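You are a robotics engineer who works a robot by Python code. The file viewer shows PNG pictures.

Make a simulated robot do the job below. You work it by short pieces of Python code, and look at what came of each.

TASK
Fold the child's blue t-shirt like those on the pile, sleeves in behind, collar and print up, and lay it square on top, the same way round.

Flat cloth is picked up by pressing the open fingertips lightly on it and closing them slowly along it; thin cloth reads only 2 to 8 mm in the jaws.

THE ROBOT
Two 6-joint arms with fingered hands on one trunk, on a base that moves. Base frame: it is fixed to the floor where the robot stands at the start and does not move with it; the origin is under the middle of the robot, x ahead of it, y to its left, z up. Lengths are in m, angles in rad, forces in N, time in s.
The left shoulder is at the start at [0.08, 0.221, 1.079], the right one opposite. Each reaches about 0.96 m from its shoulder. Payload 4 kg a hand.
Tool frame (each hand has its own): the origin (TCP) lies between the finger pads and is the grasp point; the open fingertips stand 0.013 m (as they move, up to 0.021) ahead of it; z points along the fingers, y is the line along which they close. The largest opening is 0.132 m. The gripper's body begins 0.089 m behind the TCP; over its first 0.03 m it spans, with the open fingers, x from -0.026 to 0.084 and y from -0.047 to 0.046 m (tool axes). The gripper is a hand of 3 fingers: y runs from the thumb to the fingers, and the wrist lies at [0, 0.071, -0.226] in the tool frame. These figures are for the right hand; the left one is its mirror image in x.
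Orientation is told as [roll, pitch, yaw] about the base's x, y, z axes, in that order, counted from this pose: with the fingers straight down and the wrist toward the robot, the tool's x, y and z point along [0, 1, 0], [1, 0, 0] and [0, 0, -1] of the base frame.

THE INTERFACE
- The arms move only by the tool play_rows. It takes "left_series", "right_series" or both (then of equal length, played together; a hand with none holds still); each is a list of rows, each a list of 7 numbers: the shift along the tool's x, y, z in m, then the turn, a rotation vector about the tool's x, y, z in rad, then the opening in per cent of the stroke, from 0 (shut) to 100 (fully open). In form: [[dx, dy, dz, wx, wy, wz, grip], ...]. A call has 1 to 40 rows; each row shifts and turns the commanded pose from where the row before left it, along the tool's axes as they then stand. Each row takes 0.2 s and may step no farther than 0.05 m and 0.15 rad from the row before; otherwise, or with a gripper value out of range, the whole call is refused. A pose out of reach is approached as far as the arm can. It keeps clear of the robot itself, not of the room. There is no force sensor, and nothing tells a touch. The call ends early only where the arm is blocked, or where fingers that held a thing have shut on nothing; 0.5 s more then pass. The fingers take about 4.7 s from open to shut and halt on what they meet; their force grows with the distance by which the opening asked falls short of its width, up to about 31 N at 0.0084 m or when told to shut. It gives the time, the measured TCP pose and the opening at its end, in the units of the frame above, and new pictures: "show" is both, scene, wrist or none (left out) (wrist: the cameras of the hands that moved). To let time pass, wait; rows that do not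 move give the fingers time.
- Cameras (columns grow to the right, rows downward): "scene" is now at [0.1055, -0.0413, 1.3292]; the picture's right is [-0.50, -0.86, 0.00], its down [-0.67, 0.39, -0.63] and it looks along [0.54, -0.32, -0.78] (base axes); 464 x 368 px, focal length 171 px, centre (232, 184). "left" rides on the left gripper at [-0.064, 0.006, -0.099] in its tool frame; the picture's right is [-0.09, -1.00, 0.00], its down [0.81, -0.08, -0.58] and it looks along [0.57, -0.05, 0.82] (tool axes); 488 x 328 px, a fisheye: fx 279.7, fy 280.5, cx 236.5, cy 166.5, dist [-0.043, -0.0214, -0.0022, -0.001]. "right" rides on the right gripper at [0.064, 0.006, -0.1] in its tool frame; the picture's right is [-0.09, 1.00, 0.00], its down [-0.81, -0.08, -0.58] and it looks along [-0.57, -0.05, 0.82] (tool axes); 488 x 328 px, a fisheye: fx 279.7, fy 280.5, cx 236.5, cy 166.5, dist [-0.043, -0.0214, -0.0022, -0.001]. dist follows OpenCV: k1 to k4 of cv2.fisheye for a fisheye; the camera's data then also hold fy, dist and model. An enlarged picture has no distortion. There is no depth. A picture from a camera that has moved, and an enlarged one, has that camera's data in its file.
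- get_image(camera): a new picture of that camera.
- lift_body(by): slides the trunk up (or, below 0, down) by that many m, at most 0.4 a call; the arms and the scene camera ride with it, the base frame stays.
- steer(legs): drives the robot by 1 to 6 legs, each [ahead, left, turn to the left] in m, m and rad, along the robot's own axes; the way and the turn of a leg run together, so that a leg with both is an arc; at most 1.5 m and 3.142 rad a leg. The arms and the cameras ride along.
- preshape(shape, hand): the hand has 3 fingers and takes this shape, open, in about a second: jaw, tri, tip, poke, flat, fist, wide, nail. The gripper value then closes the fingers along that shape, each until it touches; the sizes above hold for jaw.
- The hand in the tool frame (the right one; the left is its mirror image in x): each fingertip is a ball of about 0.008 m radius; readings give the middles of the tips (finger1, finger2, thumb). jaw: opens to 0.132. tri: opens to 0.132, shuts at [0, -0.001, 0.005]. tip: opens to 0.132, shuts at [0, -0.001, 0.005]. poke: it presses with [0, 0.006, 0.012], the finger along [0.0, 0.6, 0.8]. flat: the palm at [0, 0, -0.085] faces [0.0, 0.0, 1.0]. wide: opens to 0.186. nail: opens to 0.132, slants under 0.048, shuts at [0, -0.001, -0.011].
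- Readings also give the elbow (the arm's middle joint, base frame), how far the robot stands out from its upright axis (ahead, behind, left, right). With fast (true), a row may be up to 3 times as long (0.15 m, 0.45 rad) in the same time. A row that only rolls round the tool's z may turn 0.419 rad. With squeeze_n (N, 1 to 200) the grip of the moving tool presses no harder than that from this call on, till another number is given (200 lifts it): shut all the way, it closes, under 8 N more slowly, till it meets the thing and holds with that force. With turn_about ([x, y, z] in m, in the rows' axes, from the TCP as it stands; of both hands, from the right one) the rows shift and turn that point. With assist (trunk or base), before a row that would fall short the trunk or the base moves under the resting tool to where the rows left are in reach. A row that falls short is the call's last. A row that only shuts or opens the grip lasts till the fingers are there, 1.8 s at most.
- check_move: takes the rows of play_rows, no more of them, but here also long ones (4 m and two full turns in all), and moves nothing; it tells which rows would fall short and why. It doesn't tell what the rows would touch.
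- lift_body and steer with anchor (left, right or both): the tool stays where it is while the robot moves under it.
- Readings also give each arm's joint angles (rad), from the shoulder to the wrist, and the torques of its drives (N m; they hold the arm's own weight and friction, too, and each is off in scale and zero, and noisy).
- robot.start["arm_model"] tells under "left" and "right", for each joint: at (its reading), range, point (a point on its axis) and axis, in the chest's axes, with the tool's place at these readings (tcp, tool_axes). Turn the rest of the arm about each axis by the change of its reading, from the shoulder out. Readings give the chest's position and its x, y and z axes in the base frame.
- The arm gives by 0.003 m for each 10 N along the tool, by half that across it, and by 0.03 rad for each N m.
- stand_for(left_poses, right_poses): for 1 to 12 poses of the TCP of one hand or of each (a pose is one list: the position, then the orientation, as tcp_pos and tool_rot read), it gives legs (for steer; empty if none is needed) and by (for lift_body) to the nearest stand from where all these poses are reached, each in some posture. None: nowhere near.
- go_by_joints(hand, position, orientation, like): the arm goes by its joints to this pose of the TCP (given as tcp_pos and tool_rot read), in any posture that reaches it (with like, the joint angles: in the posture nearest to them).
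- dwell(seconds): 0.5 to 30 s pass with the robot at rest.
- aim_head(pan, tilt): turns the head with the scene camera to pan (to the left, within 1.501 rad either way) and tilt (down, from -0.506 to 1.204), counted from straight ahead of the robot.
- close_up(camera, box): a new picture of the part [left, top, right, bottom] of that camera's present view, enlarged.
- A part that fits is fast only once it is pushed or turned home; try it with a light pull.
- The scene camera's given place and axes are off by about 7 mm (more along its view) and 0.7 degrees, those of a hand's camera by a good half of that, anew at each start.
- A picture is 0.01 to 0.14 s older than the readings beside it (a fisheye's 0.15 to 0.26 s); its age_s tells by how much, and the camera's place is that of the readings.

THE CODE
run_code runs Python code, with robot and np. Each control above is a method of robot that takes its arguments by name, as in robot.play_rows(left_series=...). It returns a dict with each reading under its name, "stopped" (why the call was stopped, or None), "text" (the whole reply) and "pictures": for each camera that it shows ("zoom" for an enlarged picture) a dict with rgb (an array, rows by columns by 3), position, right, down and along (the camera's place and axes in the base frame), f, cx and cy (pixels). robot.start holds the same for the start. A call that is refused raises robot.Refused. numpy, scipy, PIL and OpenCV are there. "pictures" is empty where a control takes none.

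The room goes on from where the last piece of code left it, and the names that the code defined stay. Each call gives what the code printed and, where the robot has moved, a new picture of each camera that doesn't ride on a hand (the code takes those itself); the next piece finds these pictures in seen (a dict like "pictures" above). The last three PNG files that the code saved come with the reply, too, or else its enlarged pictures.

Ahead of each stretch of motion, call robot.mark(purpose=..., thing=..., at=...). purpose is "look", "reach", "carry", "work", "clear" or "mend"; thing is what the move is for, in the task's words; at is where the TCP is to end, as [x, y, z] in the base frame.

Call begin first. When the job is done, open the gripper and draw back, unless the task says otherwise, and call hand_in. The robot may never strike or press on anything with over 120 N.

Request:
begin()

```text
The code runs in /workdir/runs/start0.
time: 0.0
left_tcp_pos: [0.7279, 0.2205, 0.5487]
left_tool_rot: [0.0, -0.499, -0.002]
left_finger_gap: 0.1319
left_shape: jaw
left_fingertips: [[-0.0119, 0.0739, 0.0051], [0.0116, 0.074, 0.0039], [0.0, -0.0747, 0.0039]]
left_joint angles: [0.0, 0.646, 0.0, 0.981, 0.0, -1.82, 0.0]
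left_joint torques: [-0.82, 14.68, -0.97, 6.12, 0.06, 0.52, 0.34]
left_elbow: [0.336, 0.221, 0.802]
right_tcp_pos: [0.2726, -0.2039, 1.1186]
right_tool_rot: [0.0, 0.0, 0.0]
right_finger_gap: 0.1319
right_shape: jaw
right_fingertips: [[0.0121, 0.0741, 0.0052], [-0.0116, 0.0741, 0.0048], [0.0002, -0.0746, 0.0038]]
right_joint angles: [-0.065, 1.312, 0.0, 2.272, -0.045, 2.002, 0.031]
right_joint torques: [2.17, 12.13, 0.02, -2.26, -0.22, -0.54, -0.1]
right_elbow: [0.451, -0.197, 1.02]
trunk travel left (down, up): [-0.332, 0.508]
robot x, y, heading: [0.0005, -0.0021, 0.002]
stands out: [0.81, 0.29, 0.29, 0.3]
chest position: [0.0036, 0.0001, 1.0792]
chest axes: [[1.0, 0.0, -0.0033], [0.0, 1.0, -0.0001], [0.0033, 0.0001, 1.0]]
head pan, tilt: [-0.529, 0.89]
at 0 s; pictures: scene
```

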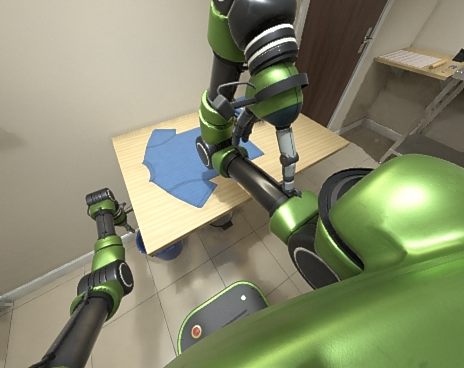

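```python
import json
print({k:(v if k not in('pictures',) else None) for k,v in robot.start.items()})
from PIL import Image
r=robot.close_up(camera='scene',box=[100,80,360,270])
print(r.keys()); 
print({k:v for k,v in r['pictures']['zoom'].items() if k!='rgb'}, r['pictures']['zoom']['rgb'].shape)
Image.fromarray(r['pictures']['zoom']['rgb']).save('a.png')
r=robot.get_image(camera='right'); Image.fromarray(r['pictures']['right']['rgb']).save('b.png')
r=robot.get_image(camera='left'); Image.fromarray(r['pictures']['left']['rgb']).save('c.png')
```

```text
{'stopped': None, 'text': 'time: 0.0\nleft_tcp_pos: [0.7279, 0.2205, 0.5487]\nleft_tool_rot: [0.0, -0.499, -0.002]\nleft_finger_gap: 0.1319\nleft_shape: jaw\nleft_fingertips: [[-0.0119, 0.0739, 0.0051], [0.0116, 0.074, 0.0039], [0.0, -0.0747, 0.0039]]\nleft_joint angles: [0.0, 0.646, 0.0, 0.981, 0.0, -1.82, 0.0]\nleft_joint torques: [-0.82, 14.68, -0.97, 6.12, 0.06, 0.52, 0.34]\nleft_elbow: [0.336, 0.221, 0.802]\nright_tcp_pos: [0.2726, -0.2039, 1.1186]\nright_tool_rot: [0.0, 0.0, 0.0]\nright_finger_gap: 0.1319\nright_shape: jaw\nright_fingertips: [[0.0121, 0.0741, 0.0052], [-0.0116, 0.0741, 0.0048], [0.0002, -0.0746, 0.0038]]\nright_joint angles: [-0.065, 1.312, 0.0, 2.272, -0.045, 2.002, 0.031]\nright_joint torques: [2.17, 12.13, 0.02, -2.26, -0.22, -0.54, -0.1]\nright_elbow: [0.451, -0.197, 1.02]\ntrunk travel left (down, up): [-0.332, 0.508]\nrobot x, y, heading: [0.0005, -0.0021, 0.002]\nstands out: [0.81, 0.29, 0.29, 0.3]\nchest position: [0.0036, 0.0001, 1.0792]\nchest axes: [[1.0, 0.0, -0.0033], [0.0, 1.0, -0.0001], [0.0033, 0.0001, 1.0]]\nhead pan, tilt: [-0.529, 0.89]', 'time': 0.0, 'left_tcp_pos': [0.7279, 0.2205, 0.5487], 'left_tool_rot': [0.0, -0.499, -0.002], 'left_finger_gap': 0.1319, 'left_shape': 'jaw',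 'left_fingertips': [[-0.0119, 0.0739, 0.0051], [0.0116, 0.074, 0.0039], [0.0, -0.0747, 0.0039]], 'left_joint angles': [0.0, 0.646, 0.0, 0.981, 0.0, -1.82, 0.0], 'left_joint torques': [-0.82, 14.68, -0.97, 6.12, 0.06, 0.52, 0.34], 'left_elbow': [0.336, 0.221, 0.802], 'right_tcp_pos': [0.2726, -0.2039, 1.1186], 'right_tool_rot': [0.0, 0.0, 0.0], 'right_finger_gap': 0.1319, 'right_shape': 'jaw', 'right_fingertips': [[0.0121, 0.0741, 0.0052], [-0.0116, 0.0741, 0.0048], [0.0002, -0.0746, 0.0038]], 'right_joint angles': [-0.065, 1.312, 0.0, 2.272, -0.045, 2.002, 0.031], 'right_joint torques': [2.17, 12.13, 0.02, -2.26, -0.22, -0.54, -0.1], 'right_elbow': [0.451, -0.197, 1.02], 'trunk travel left (down, up)': [-0.332, 0.508], 'robot x, y, heading': [0.0005, -0.0021, 0.002], 'stands out': [0.81, 0.29, 0.29, 0.3], 'chest position': [0.0036, 0.0001, 1.0792], 'chest axes': [[1.0, 0.0, -0.0033], [0.0, 1.0, -0.0001], [0.0033, 0.0001, 1.0]], 'head pan, tilt': [-0.529, 0.89], 'pictures': None, 'arm_model': {'left': {'at': [-0.00052, 0.6449, 0.0, 0.98018, -0.00035, -1.82055, -0.00035], 'range': [[-1.8675, 1.8675], [-1.15192, 2.16421], [0.0, 0.0], [0.03491, 2.56563], [-2.86234, 2.86234], [-2.00713, 2.00713], [-3.00197, 3.00197]], 'point': [[0.0761, 0.2207, 0.104], [0.0764, 0.2208, 0.0004], [0.1443, 0.2207, -0.0893], [0.3331, 0.2206, -0.2756], [0.4445, 0.2206, -0.3072], [0.6767, 0.2204, -0.2938], [0.6633, 0.2205, -0.3625]], 'axis': [[-0.0033, -0.0001, 1.0], [-0.0006, -1.0, -0.0001], [0.0, 0.0, 0.0], [-0.0006, -1.0, -0.0001], [-0.9983, 0.0006, -0.0576], [-0.0006, -1.0, -0.0004], [0.191, -0.0005, 0.9816]], 'slides': [False, False, False, False, False, False, False], 'tcp': [0.7242, 0.2205, -0.5254], 'tool_axes': [[0.0009, 1.0, 0.0003], [0.8747, -0.0009, 0.4846], [0.4846, -0.0001, -0.8747]]},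 'right': {'at': [-0.06493, 1.31284, 0.0, 2.27329, -0.0459, 2.00224, 0.03089], 'range': [[-1.8675, 1.8675], [-1.15192, 2.16421], [0.0, 0.0], [0.03491, 2.56563], [-2.86234, 2.86234], [-2.00713, 2.00713], [-3.00197, 3.00197]], 'point': [[0.0761, -0.2209, 0.104], [0.0764, -0.2209, 0.0004], [0.185, -0.2138, -0.028], [0.4481, -0.1967, -0.0574], [0.4349, -0.1976, 0.0577], [0.3344, -0.2041, 0.2674], [0.2897, -0.2041, 0.2135]], 'axis': [[0.0033, 0.0001, -1.0], [0.065, -0.9979, 0.0001], [0.0, 0.0, 0.0], [0.065, -0.9979, 0.0001], [-0.4321, -0.028, 0.9014], [0.0236, -0.9995, -0.0197], [-0.6381, 0.0002, -0.7699]], 'slides': [False, False, False, False, False, False, False], 'tcp': [0.2651, -0.204, 0.0413], 'tool_axes': [[0.0002, 1.0, 0.0001], [1.0, -0.0002, 0.0061], [0.0061, 0.0001, -1.0]]}}}
dict_keys(['stopped', 'text', '1.79 times; it has an f, cx and cy of its own', 'pictures'])
{'position': array([ 0.1055, -0.0413,  1.3292]), 'right': array([-0.504 , -0.8637,  0.0017]), 'down': array([-0.6736,  0.3918, -0.6267]), 'along': array([ 0.5406, -0.317 , -0.7793]), 'f': 305.8, 'cx': 235.6, 'cy': 200.1, 'age_s': 0.114} (368, 464, 3)
at 0 s; pictures: a.png, b.png, c.png
```

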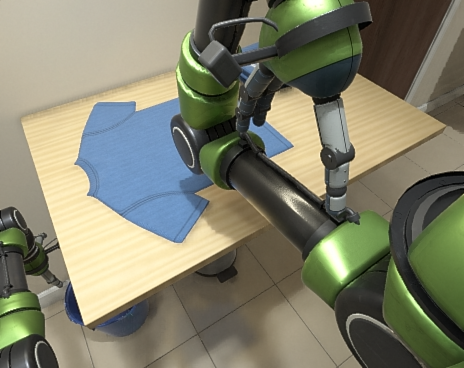

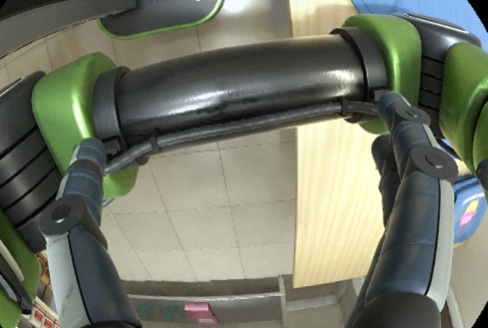

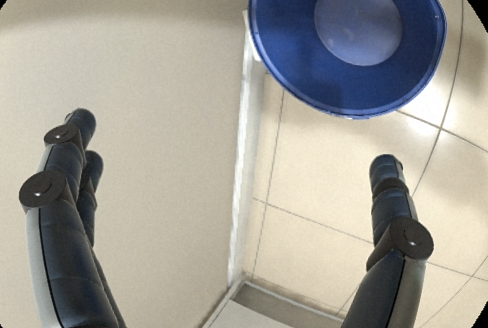

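```python
import cv2
from scipy.spatial.transform import Rotation as Rot
np.set_printoptions(precision=4,suppress=True)
def ray(p,u,v):
    if p.get('model','')=='fisheye' or ('dist' in p and p['dist'] is not None and len(p['dist'])==4):
        K=np.array([[p['f'],0,p['cx']],[0,p.get('fy',p['f']),p['cy']],[0,0,1.]])
        x,y=cv2.fisheye.undistortPoints(np.array([[[u,v]]],float),K,np.array(p['dist'],float))[0,0]
    else:
        x,y=(u-p['cx'])/p['f'],(v-p['cy'])/p['f']
    d=x*np.array(p['right'])+y*np.array(p['down'])+np.array(p['along'])
    return np.array(p['position']),d/np.linalg.norm(d)
def onz(p,u,v,z):
    o,d=ray(p,u,v); return o+d*(z-o[2])/d[2]
def tri(obs):
    A=np.zeros((3,3));b=np.zeros(3)
    for p,u,v in obs:
        o,d=ray(p,u,v);M=np.eye(3)-np.outer(d,d);A+=M;b+=M@o
    X=np.linalg.solve(A,b)
    return X,[float(np.linalg.norm(np.cross(X-ray(*q)[0],ray(*q)[1]))) for q in obs]
def proj(p,X):
    X=np.atleast_2d(X)-np.array(p['position'])
    C=np.stack([X@np.array(p['right']),X@np.array(p['down']),X@np.array(p['along'])],1)
    if 'dist' in p and p['dist'] is not None:
        r=np.hypot(C[:,0],C[:,1]);th=np.arctan2(r,C[:,2]);k=p['dist']
        td=th*(1+k[0]*th**2+k[1]*th**4+k[2]*th**6+k[3]*th**8)
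        s=td/np.maximum(r,1e-9)
        return np.stack([p['cx']+p['f']*C[:,0]*s,p['cy']+p.get('fy',p['f'])*C[:,1]*s],1)
    return np.stack([p['cx']+p['f']*C[:,0]/C[:,2],p['cy']+p['f']*C[:,1]/C[:,2]],1)
def save(p,n,s=1):
    im=Image.fromarray(p['rgb'] if isinstance(p,dict) else p)
    if s!=1: im=im.resize((int(im.width*s),int(im.height*s)),Image.BICUBIC)
    im.save(n)
S0=robot.get_image(camera='scene')['pictures']['scene']
R0=robot.get_image(camera='right')['pictures']['right']
print({k:v for k,v in R0.items() if k!='rgb'})
Z0=robot.close_up(camera='scene',box=[100,80,360,270])['pictures']['zoom']
print(tri([(Z0,445,127),(R0,294,288)]))
for z in (0.7,0.75):
  for n,uv in dict(nl=(86,326),fl=(21,118),nr=(445,127),collar1=(76,163),collar2=(90,195),sl1=(95,102),sl2=(135,102),sl3=(181,242),sl4=(209,201),hem=(293,146)).items():
    print(z,n,onz(Z0,*uv,z))
save(robot.close_up(camera='right',box=[380,130,488,280])['pictures']['zoom'],'a.png',2)
save(robot.close_up(camera='scene',box=[200,80,310,170])['pictures']['zoom'],'b.png',2)
save(R0,'c.png',2)
```

```text
{'position': array([ 0.2789, -0.1397,  1.2188]), 'right': array([ 0.9957, -0.0928, -0.0001]), 'down': array([-0.0758, -0.815 ,  0.5745]), 'along': array([-0.0533, -0.5721, -0.8185]), 'f': 279.7, 'cx': 236.5, 'cy': 166.5, 'fy': 280.5, 'dist': array([-0.043 , -0.0214, -0.0022, -0.001 ]), 'model': 'fisheye', 'age_s': 0.19}
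(array([ 0.3674, -0.778 ,  0.8657]), [0.0013924292843460386, 0.0013924292843455336])
0.7 nl [0.4145 0.1204 0.7   ]
0.7 fl [1.2104 0.1477 0.7   ]
0.7 nr [ 0.4625 -1.0448  0.7   ]
0.7 collar1 [0.8966 0.0358 0.7   ]
0.7 collar2 [0.7528 0.0304 0.7   ]
0.7 sl1 [ 1.1795 -0.0908  0.7   ]
0.7 sl2 [ 1.1083 -0.2137  0.7   ]
0.7 sl3 [ 0.4968 -0.1206  0.7   ]
0.7 sl4 [ 0.5746 -0.2352  0.7   ]
0.7 hem [ 0.6378 -0.5578  0.7   ]
0.75 nl [0.3899 0.1076 0.75  ]
0.75 fl [1.1226 0.1327 0.75  ]
0.75 nr [ 0.4341 -0.965   0.75  ]
0.75 collar1 [0.8338 0.0296 0.75  ]
0.75 collar2 [0.7014 0.0247 0.75  ]
0.75 sl1 [ 1.0942 -0.0869  0.75  ]
0.75 sl2 [ 1.0286 -0.2     0.75  ]
0.75 sl3 [ 0.4657 -0.1143  0.75  ]
0.75 sl4 [ 0.5373 -0.2198  0.75  ]
0.75 hem [ 0.5955 -0.5168  0.75  ]
at 0 s; pictures: a.png, b.png, c.png
```

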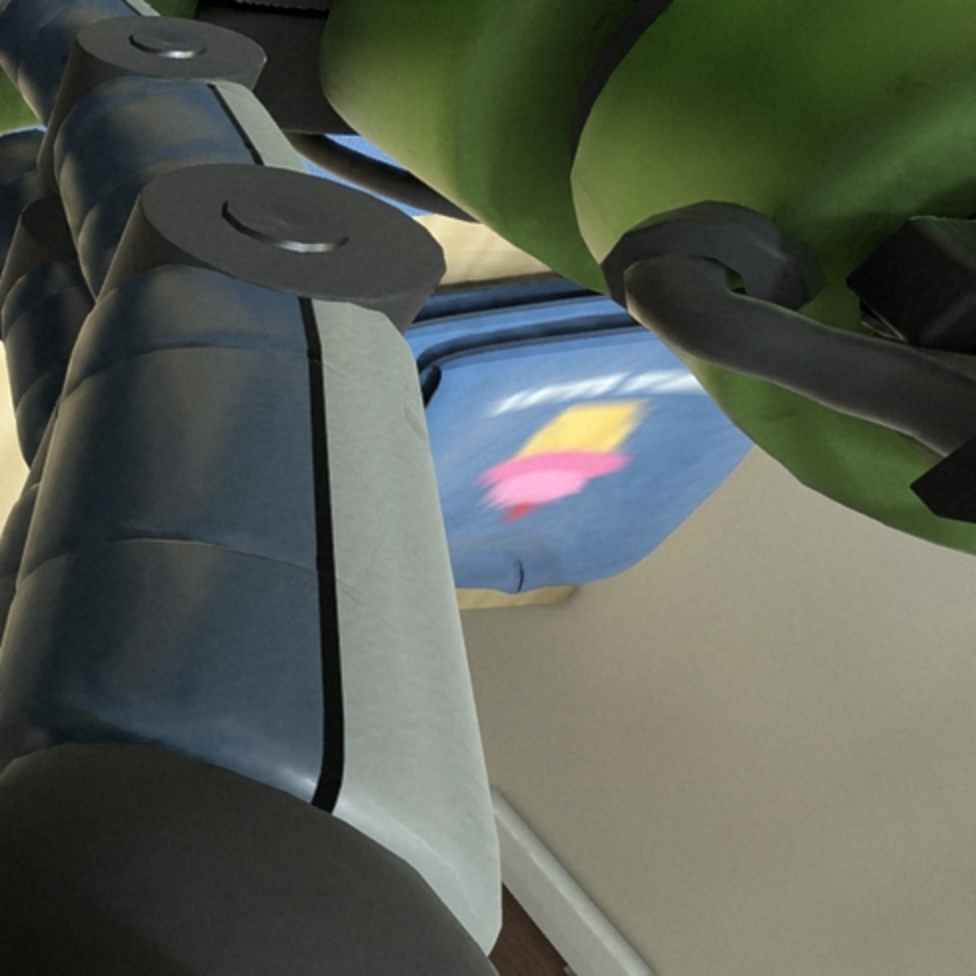

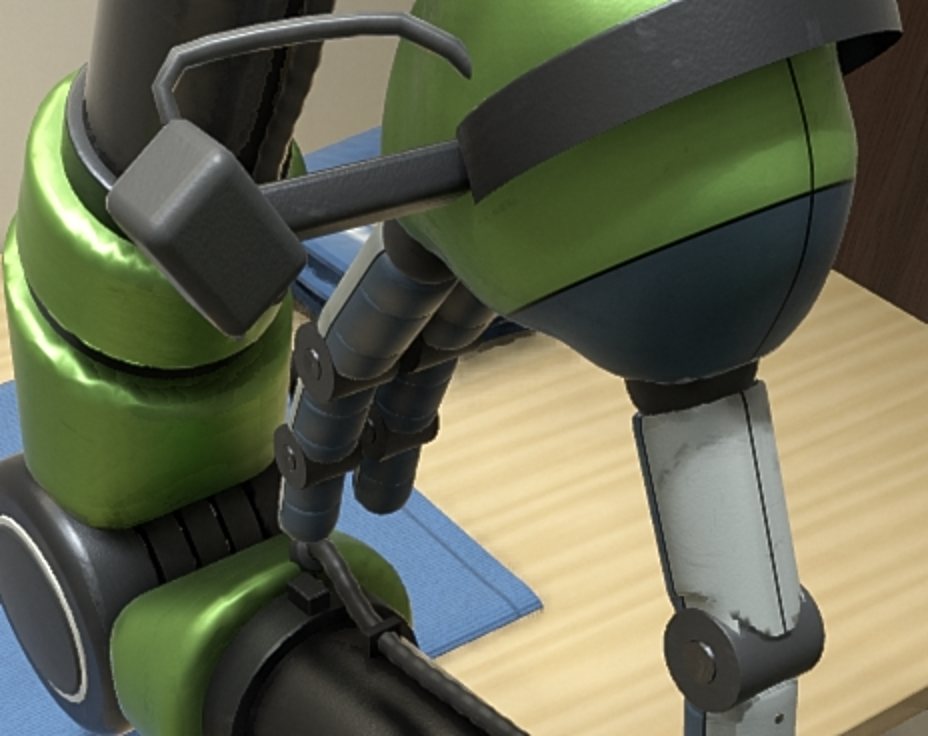

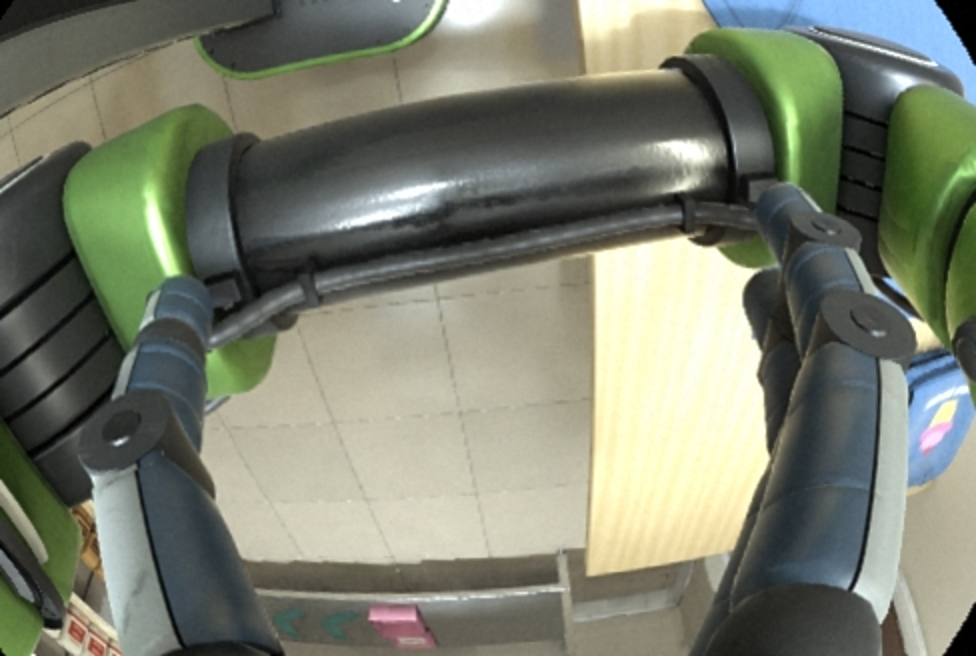

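```python
for z in (0.8,0.83,0.85,0.866,0.89):
    a=onz(Z0,86,326,z);b=onz(Z0,445,127,z)
    c=onz(R0,289.5,5,z);d=onz(R0,297,150,z);e=onz(R0,294,288,z)
    f=lambda P:P[0]-(a[0]+(b[0]-a[0])*(P[1]-a[1])/(b[1]-a[1]))
    print(z,a,b,c,d,e,[round(f(P),4) for P in (c,d,e)])
AM=robot.start['arm_model']
def fk(hand,q,full=False):
    m=AM[hand];R=np.eye(3);t=np.zeros(3);pts=[]
    for i in range(7):
        ax=np.array(m['axis'][i]);p=np.array(m['point'][i])
        pts.append(R@p+t)
        if np.linalg.norm(ax)<.5: continue
        Ri=Rot.from_rotvec(ax/np.linalg.norm(ax)*(q[i]-m['at'][i])).as_matrix()
        t=R@(p-Ri@p)+t;R=R@Ri
    T=np.array(m['tool_axes']).T
    if full: return R@np.array(m['tcp'])+t,R@T,np.array(pts)
    return R@np.array(m['tcp'])+t,R@T
R00=np.array([[0,1,0],[1,0,0],[0,0,-1.]]).T
def rpy2R(r): return Rot.from_euler('xyz',r).as_matrix()@R00
def R2rpy(R): return Rot.from_matrix(R@R00.T).as_euler('xyz')
for h in('left','right'):
    p,R=fk(h,robot.start[h+'_joint angles']);print(p,R2rpy(R))
L0=robot.get_image(camera='left')['pictures']['left']
print({k:v for k,v in L0.items() if k!='rgb'})
save(robot.close_up(camera='scene',box=[80,150,220,280])['pictures']['zoom'],'a.png',2)
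save(S0,'b.png',2.5)
```

```text
0.8 [0.3654 0.0947 0.8   ] [ 0.4058 -0.8853  0.8   ] [ 0.355  -0.1543  0.8   ] [ 0.3628 -0.4066  0.8   ] [ 0.3831 -0.8935  0.8   ] [np.float64(-0.0206), np.float64(-0.0233), np.float64(-0.023)]
0.83 [0.3507 0.087  0.83  ] [ 0.3887 -0.8374  0.83  ] [ 0.3496 -0.1532  0.83  ] [ 0.3568 -0.3875  0.83  ] [ 0.3756 -0.8395  0.83  ] [np.float64(-0.011), np.float64(-0.0134), np.float64(-0.0132)]
0.85 [0.3408 0.0819 0.85  ] [ 0.3774 -0.8056  0.85  ] [ 0.3459 -0.1525  0.85  ] [ 0.3528 -0.3748  0.85  ] [ 0.3706 -0.8035  0.85  ] [np.float64(-0.0046), np.float64(-0.0069), np.float64(-0.0067)]
0.866 [0.333  0.0778 0.866 ] [ 0.3683 -0.78    0.866 ] [ 0.343 -0.152  0.866] [ 0.3495 -0.3646  0.866 ] [ 0.3667 -0.7747  0.866 ] [np.float64(0.0006), np.float64(-0.0017), np.float64(-0.0014)]
0.89 [0.3212 0.0716 0.89  ] [ 0.3547 -0.7418  0.89  ] [ 0.3387 -0.1511  0.89  ] [ 0.3447 -0.3493  0.89  ] [ 0.3607 -0.7315  0.89  ] [np.float64(0.0083), np.float64(0.0062), np.float64(0.0064)]
[ 0.7251  0.2208 -0.5243] [ 0.     -0.5084 -0.    ]
[ 0.2652 -0.2041  0.0414] [-0.0005 -0.0038  0.0006]
{'position': array([0.6853, 0.156 , 0.6398]), 'right': array([-0.8739, -0.0916, -0.4773]), 'down': array([-0.3417,  0.8143,  0.4694]), 'along': array([ 0.3457,  0.5733, -0.7428]), 'f': 279.7, 'cx': 236.5, 'cy': 166.5, 'fy': 280.5, 'dist': array([-0.043 , -0.0214, -0.0022, -0.001 ]), 'model': 'fisheye', 'age_s': 0.191}
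at 0 s; pictures: a.png, b.png
```

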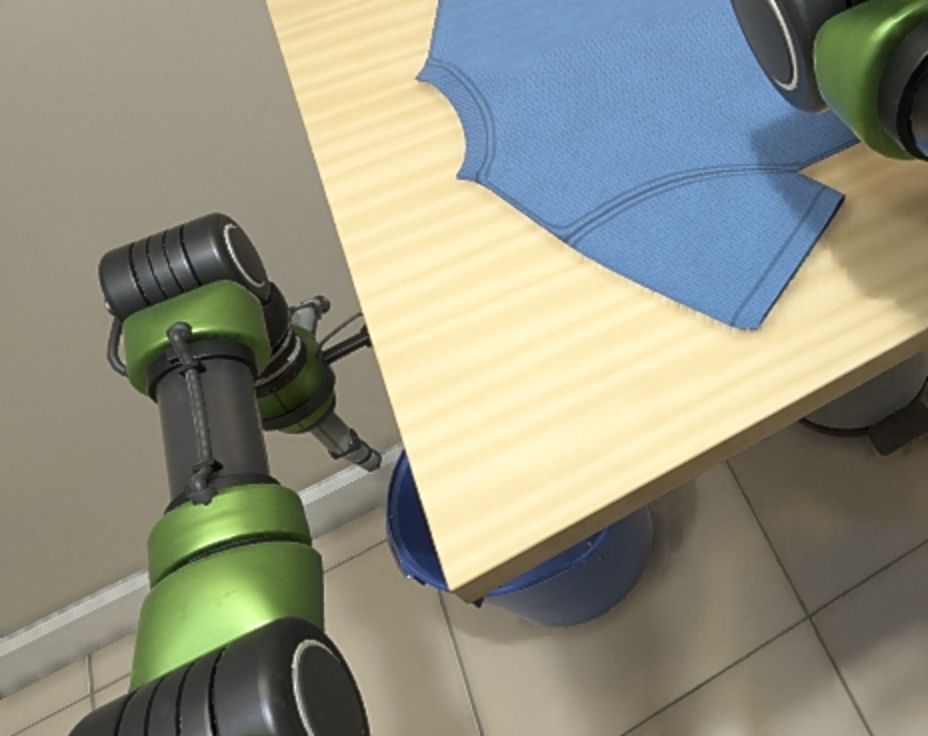

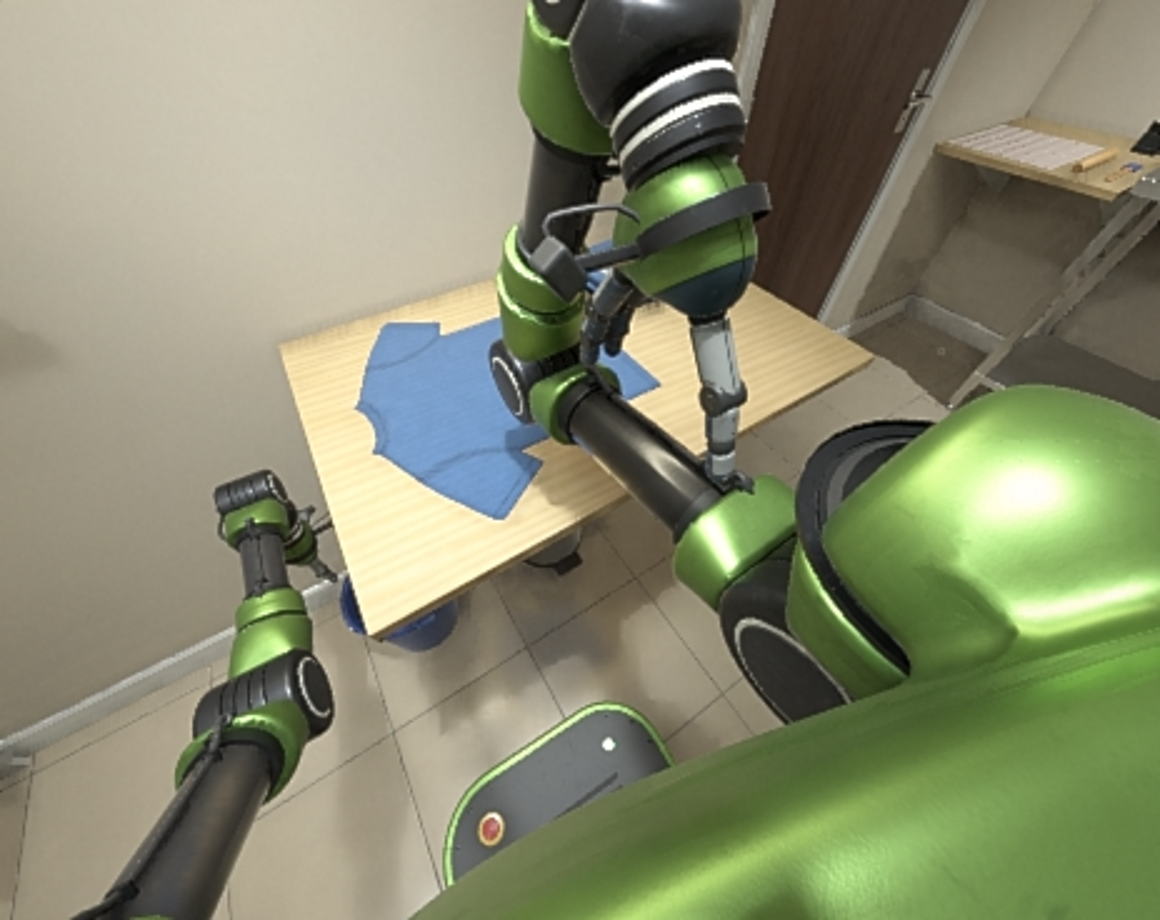

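```python
from scipy.optimize import least_squares
IDX=[0,1,3,4,5,6]
def wrist_tool(hand):
    m=AM[hand];T=np.array(m['tool_axes']).T
    return T.T@(np.array(m['point'][5])-np.array(m['tcp']))
print(wrist_tool('left'),wrist_tool('right'))
# canonical frames
GEO={}
for h in('left','right'):
    q0=np.zeros(7);p,R,pts=fk(h,q0,True)
    print(h,p,R,pts)
    GEO[h]=dict(p=p,R=R,pts=pts)
def axes0(h):
    m=AM[h];R=np.eye(3);out=[]
    for i in range(7):
        ax=np.array(m['axis'][i]);out.append(R@ax)
        if np.linalg.norm(ax)<.5: continue
        R=R@Rot.from_rotvec(ax/np.linalg.norm(ax)*(0-m['at'][i])).as_matrix()
    return np.array(out)
print(axes0('left'));print(axes0('right'))
```

```text
[-0.0001  0.0707 -0.2256] [-0.0001  0.0707 -0.2257]
left [ 0.1704  0.2209 -0.9345] [[-0.      0.7639  0.6453]
 [ 1.      0.      0.0001]
 [ 0.      0.6453 -0.7639]] [[ 0.0761  0.2207  0.104 ]
 [ 0.0764  0.2208  0.0004]
 [ 0.0767  0.2207 -0.1121]
 [ 0.1156  0.2208 -0.3745]
 [ 0.078   0.2208 -0.484 ]
 [ 0.0788  0.2208 -0.7166]
 [ 0.079   0.2209 -0.7866]]
right [ 0.1704 -0.2207 -0.9347] [[-0.0002  0.7639  0.6454]
 [ 1.     -0.      0.0004]
 [ 0.0003  0.6454 -0.7639]] [[ 0.0761 -0.2209  0.104 ]
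 [ 0.0764 -0.2209  0.0004]
 [ 0.0767 -0.2209 -0.1121]
 [ 0.1155 -0.2209 -0.3745]
 [ 0.078  -0.2209 -0.4841]
 [ 0.0787 -0.2208 -0.7167]
 [ 0.0789 -0.2208 -0.7868]]
[[-0.0033 -0.0001  1.    ]
 [-0.0001 -1.     -0.0001]
 [ 0.      0.      0.    ]
 [-0.0001 -1.     -0.0001]
 [-0.0034 -0.0001  1.    ]
 [-0.     -1.     -0.0001]
 [-0.0033 -0.0001  1.    ]]
[[ 0.0033  0.0001 -1.    ]
 [ 0.0001 -1.     -0.0001]
 [ 0.      0.      0.    ]
 [ 0.0001 -1.     -0.0001]
 [ 0.0033  0.0002 -1.    ]
 [ 0.0001 -1.     -0.0002]
 [ 0.0034  0.0003 -1.    ]]
at 0 s; pictures: none, as the robot has not moved
```

```python
Ry=lambda a:Rot.from_rotvec([0,a,0]).as_matrix()
Rz=lambda a:Rot.from_rotvec([0,0,a]).as_matrix()
Rx=lambda a:Rot.from_rotvec([a,0,0]).as_matrix()
TILT=Ry(-0.0033)
RZERO=TILT.T@np.array([[0,0.7639,0.6453],[1,0,0],[0,0.6453,-0.7639]])
WT=np.array([0,0.0707,-0.2256])
U=np.array([0.0379,-0.375]);F=np.array([-0.0379,-0.342])
LU,LF=np.linalg.norm(U),np.linalg.norm(F);aU=np.arctan2(U[0],-U[1]);aF=np.arctan2(F[0],-F[1])
LIM=np.array(AM['left']['range'])
def ik(hand,p,R,base):
    """base=(x,y,heading,chest z). returns list of (q,margin,elbow,wrist)"""
    s=1 if hand=='left' else -1
    B=Rz(base[2]);c=np.array([base[0],base[1],base[3]])+B@np.array([0.003,0,0])
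    W=np.array(p)+R@WT
    w=B.T@(W-c)-np.array([0.0764,s*0.2208,0]);Rc=B.T@R
    yaw=np.arctan2(w[1],w[0]);r=np.hypot(w[0],w[1]);d=np.hypot(r,w[2])
    if d>LU+LF-1e-4: return []
    al=np.arccos((LU**2+d*d-LF**2)/(2*LU*d));be=np.arccos((LU**2+LF**2-d*d)/(2*LU*LF))
    th=np.arctan2(r,-w[2]);q2=th-al-aU;q4=(np.pi-be)+aU-aF
    A=Rz(yaw)@Ry(-(q2+q4));M=A.T@Rc@RZERO.T
    el=c+B@(np.array([0.0764,s*0.2208,0])+Rz(yaw)@Ry(-q2)@np.array([U[0],0,U[1]]))
    a,b,g=Rot.from_matrix(M).as_euler('ZYZ')
    out=[]
    wrap=lambda x:(x+np.pi)%(2*np.pi)-np.pi
    for (a_,b_,g_) in((a,b,g),(wrap(a+np.pi),-b,wrap(g+np.pi))):
        q=np.array([s*yaw,q2,0,q4,s*a_,-b_,s*g_])
        mg=np.minimum(q-LIM[:,0],LIM[:,1]-q)[IDX].min()
        out.append((q,mg,el,W))
    return out
for h in('left','right'):
    st=robot.start
    for o in ik(h,st[h+'_tcp_pos'],rpy2R(st[h+'_tool_rot']),(0,0,0,1.079)): print(h,o[0],o[1],o[2])
def best(hand,p,R,base,neg=True):
    o=[x for x in ik(hand,p,R,base) if (x[0][5]<0)==neg]
    return o[0] if o else None
for cz in (1.35,1.45,1.55):
  print('cz',cz)
  for n,h,p in(('nearsl','left',(0.42,-0.13,0.88)),('nearsh','left',(0.50,-0.03,0.88)),('farsh','left',(0.79,-0.03,0.88)),('farsl','left',(0.86,-0.12,0.88)),('nearhem','right',(0.51,-0.41,0.88)),('farhem','right',(0.79,-0.41,0.88))):
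    row=[]
    for yaw in(0,0.8,1.57,2.3,3.14,-2.3,-1.57,-0.8):
        o=best(h,p,rpy2R([0,0,yaw]),(0,-0.22,0,cz));row.append('  --- ' if o is None else '%6.2f'%o[1])
    print('%8s'%n,*row)
```

```text
left [-0.0003  0.6584  0.      0.9501 -0.0003 -1.8077 -0.0017] 0.19943086941653787 [0.3388 0.2207 0.8056]
left [-0.0003  0.6584  0.      0.9501  3.1413  1.8077  3.1399] -0.2789159651724362 [0.3388 0.2207 0.8056]
right [-0.064   1.3056  0.      2.2637  3.0961 -2.0163 -3.1122] -0.23371352676406154 [ 0.4505 -0.197   1.0173]
right [-0.064   1.3056  0.      2.2637 -0.0455  2.0163  0.0294] -0.0091842128967774 [ 0.4505 -0.197   1.0173]
cz 1.35
  nearsl  -0.66  -0.29   0.16   0.35   0.25   0.16  -0.27  -0.63
  nearsh  -0.65  -0.39   0.03   0.43  -0.06   0.35  -0.06  -0.46
   farsh   ---    ---    ---    0.57  -0.08   0.49   ---    --- 
   farsl   ---    ---    ---    ---    ---    ---    ---    --- 
 nearhem  -0.64  -0.45  -0.05   0.36  -0.06   0.43   0.03  -0.39
  farhem   ---    ---    ---    0.49  -0.08   0.57   ---    --- 
cz 1.45
  nearsl  -0.39  -0.07   0.39   0.48   0.35   0.39  -0.05  -0.37
  nearsh  -0.38  -0.17   0.24   0.68  -0.04   0.59   0.15  -0.23
   farsh   ---    ---    ---    ---    ---    ---    ---    --- 
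   farsl   ---    ---    ---    ---    ---    ---    ---    --- 
 nearhem  -0.36  -0.22   0.16   0.60  -0.04   0.68   0.24  -0.16
  farhem   ---    ---    ---    ---    ---    ---    ---    --- 
cz 1.55
  nearsl  -0.10   0.17   0.61   0.62   0.46   0.61   0.18  -0.09
  nearsh  -0.06   0.10   0.47   0.92  -0.02   0.83   0.38   0.05
   farsh   ---    ---    ---    ---    ---    ---    ---    --- 
   farsl   ---    ---    ---    ---    ---    ---    ---    --- 
 nearhem  -0.04   0.06   0.39   0.84  -0.02   0.93   0.47   0.11
  farhem   ---    ---    ---    ---    ---    ---    ---    ---
at 0 s; pictures: none, as the robot has not moved
```

```python
for n,uv in dict(basefrontR=(240,281),basefrontL=(180,325),binpedal=(228,229),binL=(212,228),bucketbottom=(168,260),skirt=(60,276),skirt2=(135,238)).items():
    print(n,[onz(S0,*uv,z) for z in (0,0.25)])
for n,uv in dict(col1=(137,3),col2=(0,55),col3=(70,27),base1=(130,38),base2=(215,15),base3=(100,25)).items():
    print(n,[onz(R0,*uv,z) for z in (0.25,0.6,0.86)])
for n,uv in dict(b1=(345,119),b2=(250,20),b3=(445,30),wall=(245,150),wall2=(240,250)).items():
    print(n,[onz(L0,*uv,z) for z in (0,0.25)])
save(robot.close_up(camera='right',box=[0,0,240,160])['pictures']['zoom'],'a.png',2)
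save(robot.close_up(camera='scene',box=[130,190,290,368])['pictures']['zoom'],'b.png',2)
```

```text
basefrontR [array([ 0.2645, -0.2001,  0.    ]), array([ 0.2346, -0.1702,  0.25  ])]
basefrontL [array([0.2482, 0.2333, 0.    ]), array([0.2214, 0.1817, 0.25  ])]
binpedal [array([ 0.6341, -0.3143,  0.    ]), array([ 0.5347, -0.263 ,  0.25  ])]
binL [array([ 0.7082, -0.2046,  0.    ]), array([ 0.5948, -0.1739,  0.25  ])]
bucketbottom [array([0.6458, 0.1842, 0.    ]), array([0.5442, 0.1418, 0.25  ])]
skirt [array([0.9201, 0.8634, 0.    ]), array([0.7669, 0.6932, 0.25  ])]
skirt2 [array([0.9397, 0.3605, 0.    ]), array([0.7828, 0.2849, 0.25  ])]
col1 [array([-0.0645, -0.0952,  0.25  ]), array([ 0.0596, -0.1113,  0.6   ]), array([ 0.1517, -0.1232,  0.86  ])]
col2 [array([-0.8617, -0.057 ,  0.25  ]), array([-0.4496, -0.0869,  0.6   ]), array([-0.1435, -0.1091,  0.86  ])]
col3 [array([-0.365, -0.102,  0.25 ]), array([-0.1324, -0.1156,  0.6   ]), array([ 0.0404, -0.1257,  0.86  ])]
base1 [array([-0.1127, -0.2219,  0.25  ]), array([ 0.0287, -0.1922,  0.6   ]), array([ 0.1339, -0.1701,  0.86  ])]
base2 [array([ 0.2014, -0.1934,  0.25  ]), array([ 0.2294, -0.174 ,  0.6   ]), array([ 0.2502, -0.1596,  0.86  ])]
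base3 [array([-0.2255, -0.1387,  0.25  ]), array([-0.0433, -0.139 ,  0.6   ]), array([ 0.0921, -0.1393,  0.86  ])]
b1 [array([0.7124, 0.397 , 0.    ]), array([0.7018, 0.3028, 0.25  ])]
b2 [array([0.9909, 0.2119, 0.    ]), array([0.8715, 0.19  , 0.25  ])]
b3 [array([0.5272, 0.0985, 0.    ]), array([0.589, 0.121, 0.25 ])]
wall [array([0.9618, 0.5819, 0.    ]), array([0.8538, 0.4155, 0.25  ])]
wall2 [array([0.9278, 1.0273, 0.    ]), array([0.8331, 0.6868, 0.25  ])]
at 0 s; pictures: a.png, b.png
```

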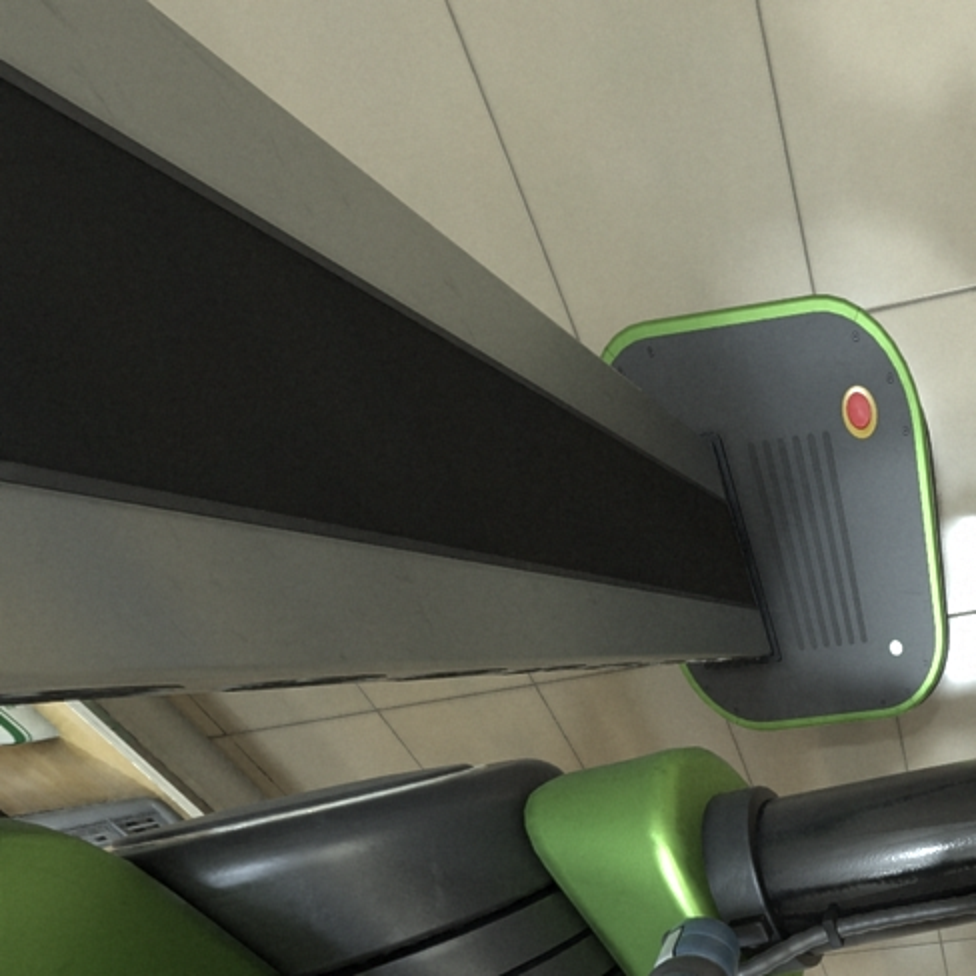

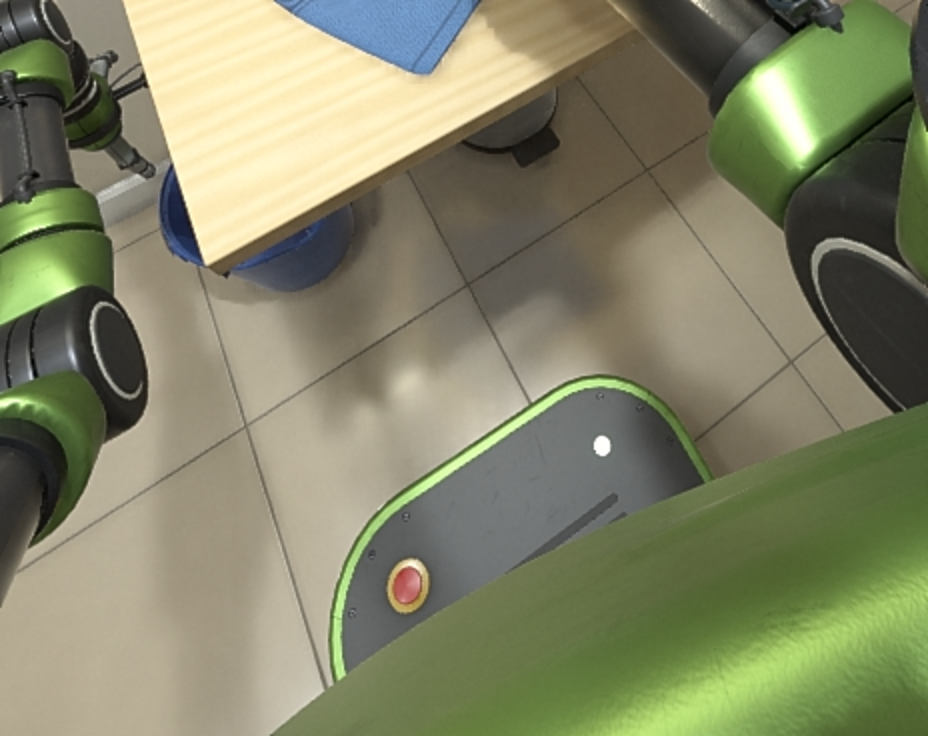

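```python
for bx,cz in ((0.12,1.42),(0.2,1.42),(0.15,1.48),(0.22,1.48)):
  print('bx,cz',bx,cz, ' yaw 0 .8 1.57 2.3 2.8 3.14 -2.8 -2.3 -1.57 -.8')
  for n,h,p in(('nearsl','left',(0.42,-0.13,0.88)),('mid','left',(0.57,-0.13,1.02)),('nearsl2','left',(0.72,-0.13,0.88)),('farsl','left',(0.87,-0.12,0.88)),('nearhem','right',(0.51,-0.41,0.88)),('farhem','right',(0.79,-0.41,0.88))):
    row=[]
    for yaw in(0,0.8,1.57,2.3,2.8,3.14,-2.8,-2.3,-1.57,-0.8):
        o=best(h,p,rpy2R([0,0,yaw]),(bx,-0.25,0,cz));row.append('  --- ' if o is None else '%6.2f'%o[1])
    print('%8s'%n,*row)
for h,p in(('left',(0.6,-0.13,0.88)),('right',(0.6,-0.41,0.88))):
  for yaw in(1.57,2.3,2.8,-2.8,-2.3,-1.57):
    o=best(h,p,rpy2R([0,0,yaw]),(0.2,-0.25,0,1.45));print(h,yaw,o[0],o[2],o[3])
```

```text
bx,cz 0.12 1.42  yaw 0 .8 1.57 2.3 2.8 3.14 -2.8 -2.3 -1.57 -.8
  nearsl  -0.49  -0.15   0.34   0.26  -0.00   0.26   0.29   0.25  -0.20  -0.51
     mid  -0.84  -0.45  -0.04   0.29  -0.07   0.10   0.28   0.06  -0.32  -0.73
 nearsl2  -0.24  -0.04   0.35   0.62   0.05   0.10   0.50   0.54   0.14  -0.17
   farsl   ---    ---    ---    0.67   0.17   0.06   0.54   0.48   ---    --- 
 nearhem  -0.53  -0.42  -0.04   0.42   0.41   0.13   0.06   0.42   0.19  -0.25
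  farhem   ---    ---    0.31   0.68   0.42  -0.00   0.17   0.75   0.41   0.14
bx,cz 0.2 1.42  yaw 0 .8 1.57 2.3 2.8 3.14 -2.8 -2.3 -1.57 -.8
  nearsl  -0.41  -0.05   0.21   0.16   0.17   0.18   0.21   0.11  -0.29  -0.51
     mid  -0.88  -0.47  -0.05   0.08  -0.13   0.06   0.10  -0.02  -0.42  -0.82
 nearsl2  -0.41  -0.14   0.29   0.57   0.00   0.13   0.52   0.45   0.03  -0.32
   farsl   ---    0.18   0.44   0.70   0.11   0.06   0.48   0.66   0.30   --- 
 nearhem  -0.53  -0.46  -0.10   0.32   0.27   0.25  -0.00   0.27   0.22  -0.24
  farhem  -0.30  -0.19   0.16   0.56   0.41   0.01   0.14   0.69   0.29  -0.10
bx,cz 0.15 1.48  yaw 0 .8 1.57 2.3 2.8 3.14 -2.8 -2.3 -1.57 -.8
  nearsl  -0.30   0.02   0.46   0.40   0.15   0.41   0.43   0.34  -0.08  -0.34
     mid  -0.71  -0.36   0.09   0.32  -0.08   0.17   0.32   0.18  -0.25  -0.64
 nearsl2  -0.12   0.07   0.45   0.69   0.06   0.14   0.58   0.64   0.23  -0.06
   farsl   ---    ---    ---    0.63   0.19   0.09   0.62   0.41   ---    --- 
 nearhem  -0.37  -0.28   0.07   0.54   0.52   0.21   0.07   0.53   0.34  -0.11
  farhem   ---    ---    0.40   0.78   0.48   0.02   0.20   0.82   0.50   0.25
bx,cz 0.22 1.48  yaw 0 .8 1.57 2.3 2.8 3.14 -2.8 -2.3 -1.57 -.8
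  nearsl  -0.22   0.13   0.37   0.24   0.34   0.36   0.38   0.19  -0.16  -0.32
     mid  -0.73  -0.35   0.10   0.15  -0.12   0.14   0.17   0.11  -0.32  -0.70
 nearsl2  -0.26  -0.01   0.41   0.65   0.01   0.19   0.61   0.57   0.14  -0.19
   farsl   ---    ---    0.56   0.77   0.13   0.09   0.56   0.77   0.42   --- 
 nearhem  -0.35  -0.30   0.02   0.47   0.42   0.39  -0.02   0.42   0.37  -0.08
  farhem  -0.15  -0.06   0.26   0.68   0.48   0.04   0.16   0.77   0.40   0.02
left 1.57 [-0.0936 -0.1553  0.      1.9294  0.6984 -1.6673  1.7724] [ 0.2589 -0.0273  1.0736] [ 0.6001 -0.0593  1.1056]
left 2.3 [-0.174  -0.275   0.      2.0341  0.4392 -1.2106  2.4342] [ 0.215  -0.0179  1.0788] [ 0.5529 -0.0773  1.1056]
left 2.8 [-0.2948 -0.3086  0.      2.0607  0.0346 -1.0548  3.0886] [ 0.205  -0.0066  1.0812] [ 0.5334 -0.1063  1.1056]
left -2.8 [-0.4557 -0.2609  0.      2.0226 -0.5023 -1.2708 -2.3154] [ 0.2254 -0.0027  1.0779] [ 0.5334 -0.1537  1.1056]
left -2.3 [-0.5115 -0.1778  0.      1.9503 -0.6786 -1.5883 -1.866 ] [ 0.2541 -0.015   1.0742] [ 0.5529 -0.1827  1.1056]
left -1.57 [-0.4911 -0.0449  0.      1.819  -0.6882 -2.0398 -1.3163] [ 0.2979 -0.0391  1.0737] [ 0.6001 -0.2007  1.1056]
right 1.57 [-0.3892 -0.0901  0.      1.8658 -0.7039 -1.977  -1.402 ] [ 0.2831 -0.4693  1.0731] [ 0.6001 -0.3393  1.1056]
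right 2.3 [-0.3934 -0.2249  0.      1.9923 -0.6534 -1.5126 -1.9538] [ 0.2363 -0.4887  1.076 ] [ 0.5529 -0.3573  1.1056]
right 2.8 [-0.3211 -0.3025  0.      2.056  -0.4376 -1.2035 -2.4363] [ 0.2077 -0.4946  1.0807] [ 0.5334 -0.3863  1.1056]
right -2.8 [-0.1451 -0.3328  0.      2.0791  0.1442 -1.0622  2.9197] [ 0.1936 -0.4833  1.0832] [ 0.5334 -0.4337  1.1056]
right -2.3 [-0.0295 -0.2862  0.      2.0431  0.5096 -1.2736  2.2998] [ 0.2099 -0.4729  1.0796] [ 0.5529 -0.4627  1.1056]
right -1.57 [ 0.0309 -0.1586  0.      1.9326  0.7108 -1.7462  1.6786] [ 0.2576 -0.4701  1.0737] [ 0.6001 -0.4807  1.1056]
at 0 s; pictures: none, as the robot has not moved
```

```python
robot.mark(purpose='reach',thing="child's blue t-shirt",at=[0.728,0.22,0.949])
r=robot.lift_body(by=0.4);print(r['text'])
ST=r
S1=robot.get_image(camera='scene')['pictures']['scene']
Z1=robot.close_up(camera='scene',box=[130,140,330,300])['pictures']['zoom']
R1=robot.get_image(camera='right')['pictures']['right']
save(Z1,'a.png',2);save(R1,'b.png',2)
for h,p,yaw in(('left',(0.30,0.2,1.03),-2.9),('right',(0.30,-0.28,1.03),2.9)):
    o=best(h,p,rpy2R([0,0,yaw]),(0,0,0,1.479));print(h,o)
```

```text
time: 5.4
left_tcp_pos: [0.7279, 0.2203, 0.9476]
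left_tool_rot: [0.0, -0.497, -0.002]
left_finger_gap: 0.1319
left_shape: jaw
left_fingertips: [[-0.0119, 0.0739, 0.0051], [0.0116, 0.074, 0.0039], [0.0, -0.0747, 0.0039]]
left_joint angles: [-0.002, 0.642, 0.0, 0.981, 0.0, -1.82, 0.0]
left_joint torques: [-0.39, 14.47, -0.9, 6.13, 0.07, 0.48, 0.37]
left_elbow: [0.335, 0.221, 1.202]
right_tcp_pos: [0.2731, -0.204, 1.5174]
right_tool_rot: [0.0, 0.002, 0.0]
right_finger_gap: 0.1319
right_shape: jaw
right_fingertips: [[0.0121, 0.0741, 0.0052], [-0.0116, 0.0741, 0.0048], [0.0002, -0.0746, 0.0038]]
right_joint angles: [-0.065, 1.309, 0.0, 2.278, -0.045, 2.0, 0.031]
right_joint torques: [1.24, 12.54, 0.02, -2.46, -0.29, -0.65, -0.13]
right_elbow: [0.451, -0.197, 1.419]
trunk travel left (down, up): [-0.732, 0.108]
robot x, y, heading: [0.0005, -0.0021, 0.002]
stands out: [0.81, 0.29, 0.29, 0.3]
chest position: [0.0048, 0.0, 1.4795]
chest axes: [[1.0, 0.0, -0.0033], [0.0, 1.0, 0.0], [0.0033, 0.0, 1.0]]
head pan, tilt: [-0.529, 0.89]
left (array([-0.2433, -0.5631,  0.    ,  2.5817, -0.3095, -1.3889, -2.7002]), np.float64(-0.01609738275256678), array([-0.0838,  0.2613,  1.1417]), array([0.2314, 0.1831, 1.2556]))
right (array([ 0.2714, -0.5589,  0.    ,  2.5797,  0.0198, -1.3229,  3.1139]), np.float64(-0.11192814880645763), array([-0.0812, -0.1761,  1.141 ]), array([ 0.2314, -0.2631,  1.2556]))
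at 5 s; pictures: scene, a.png, b.png
```

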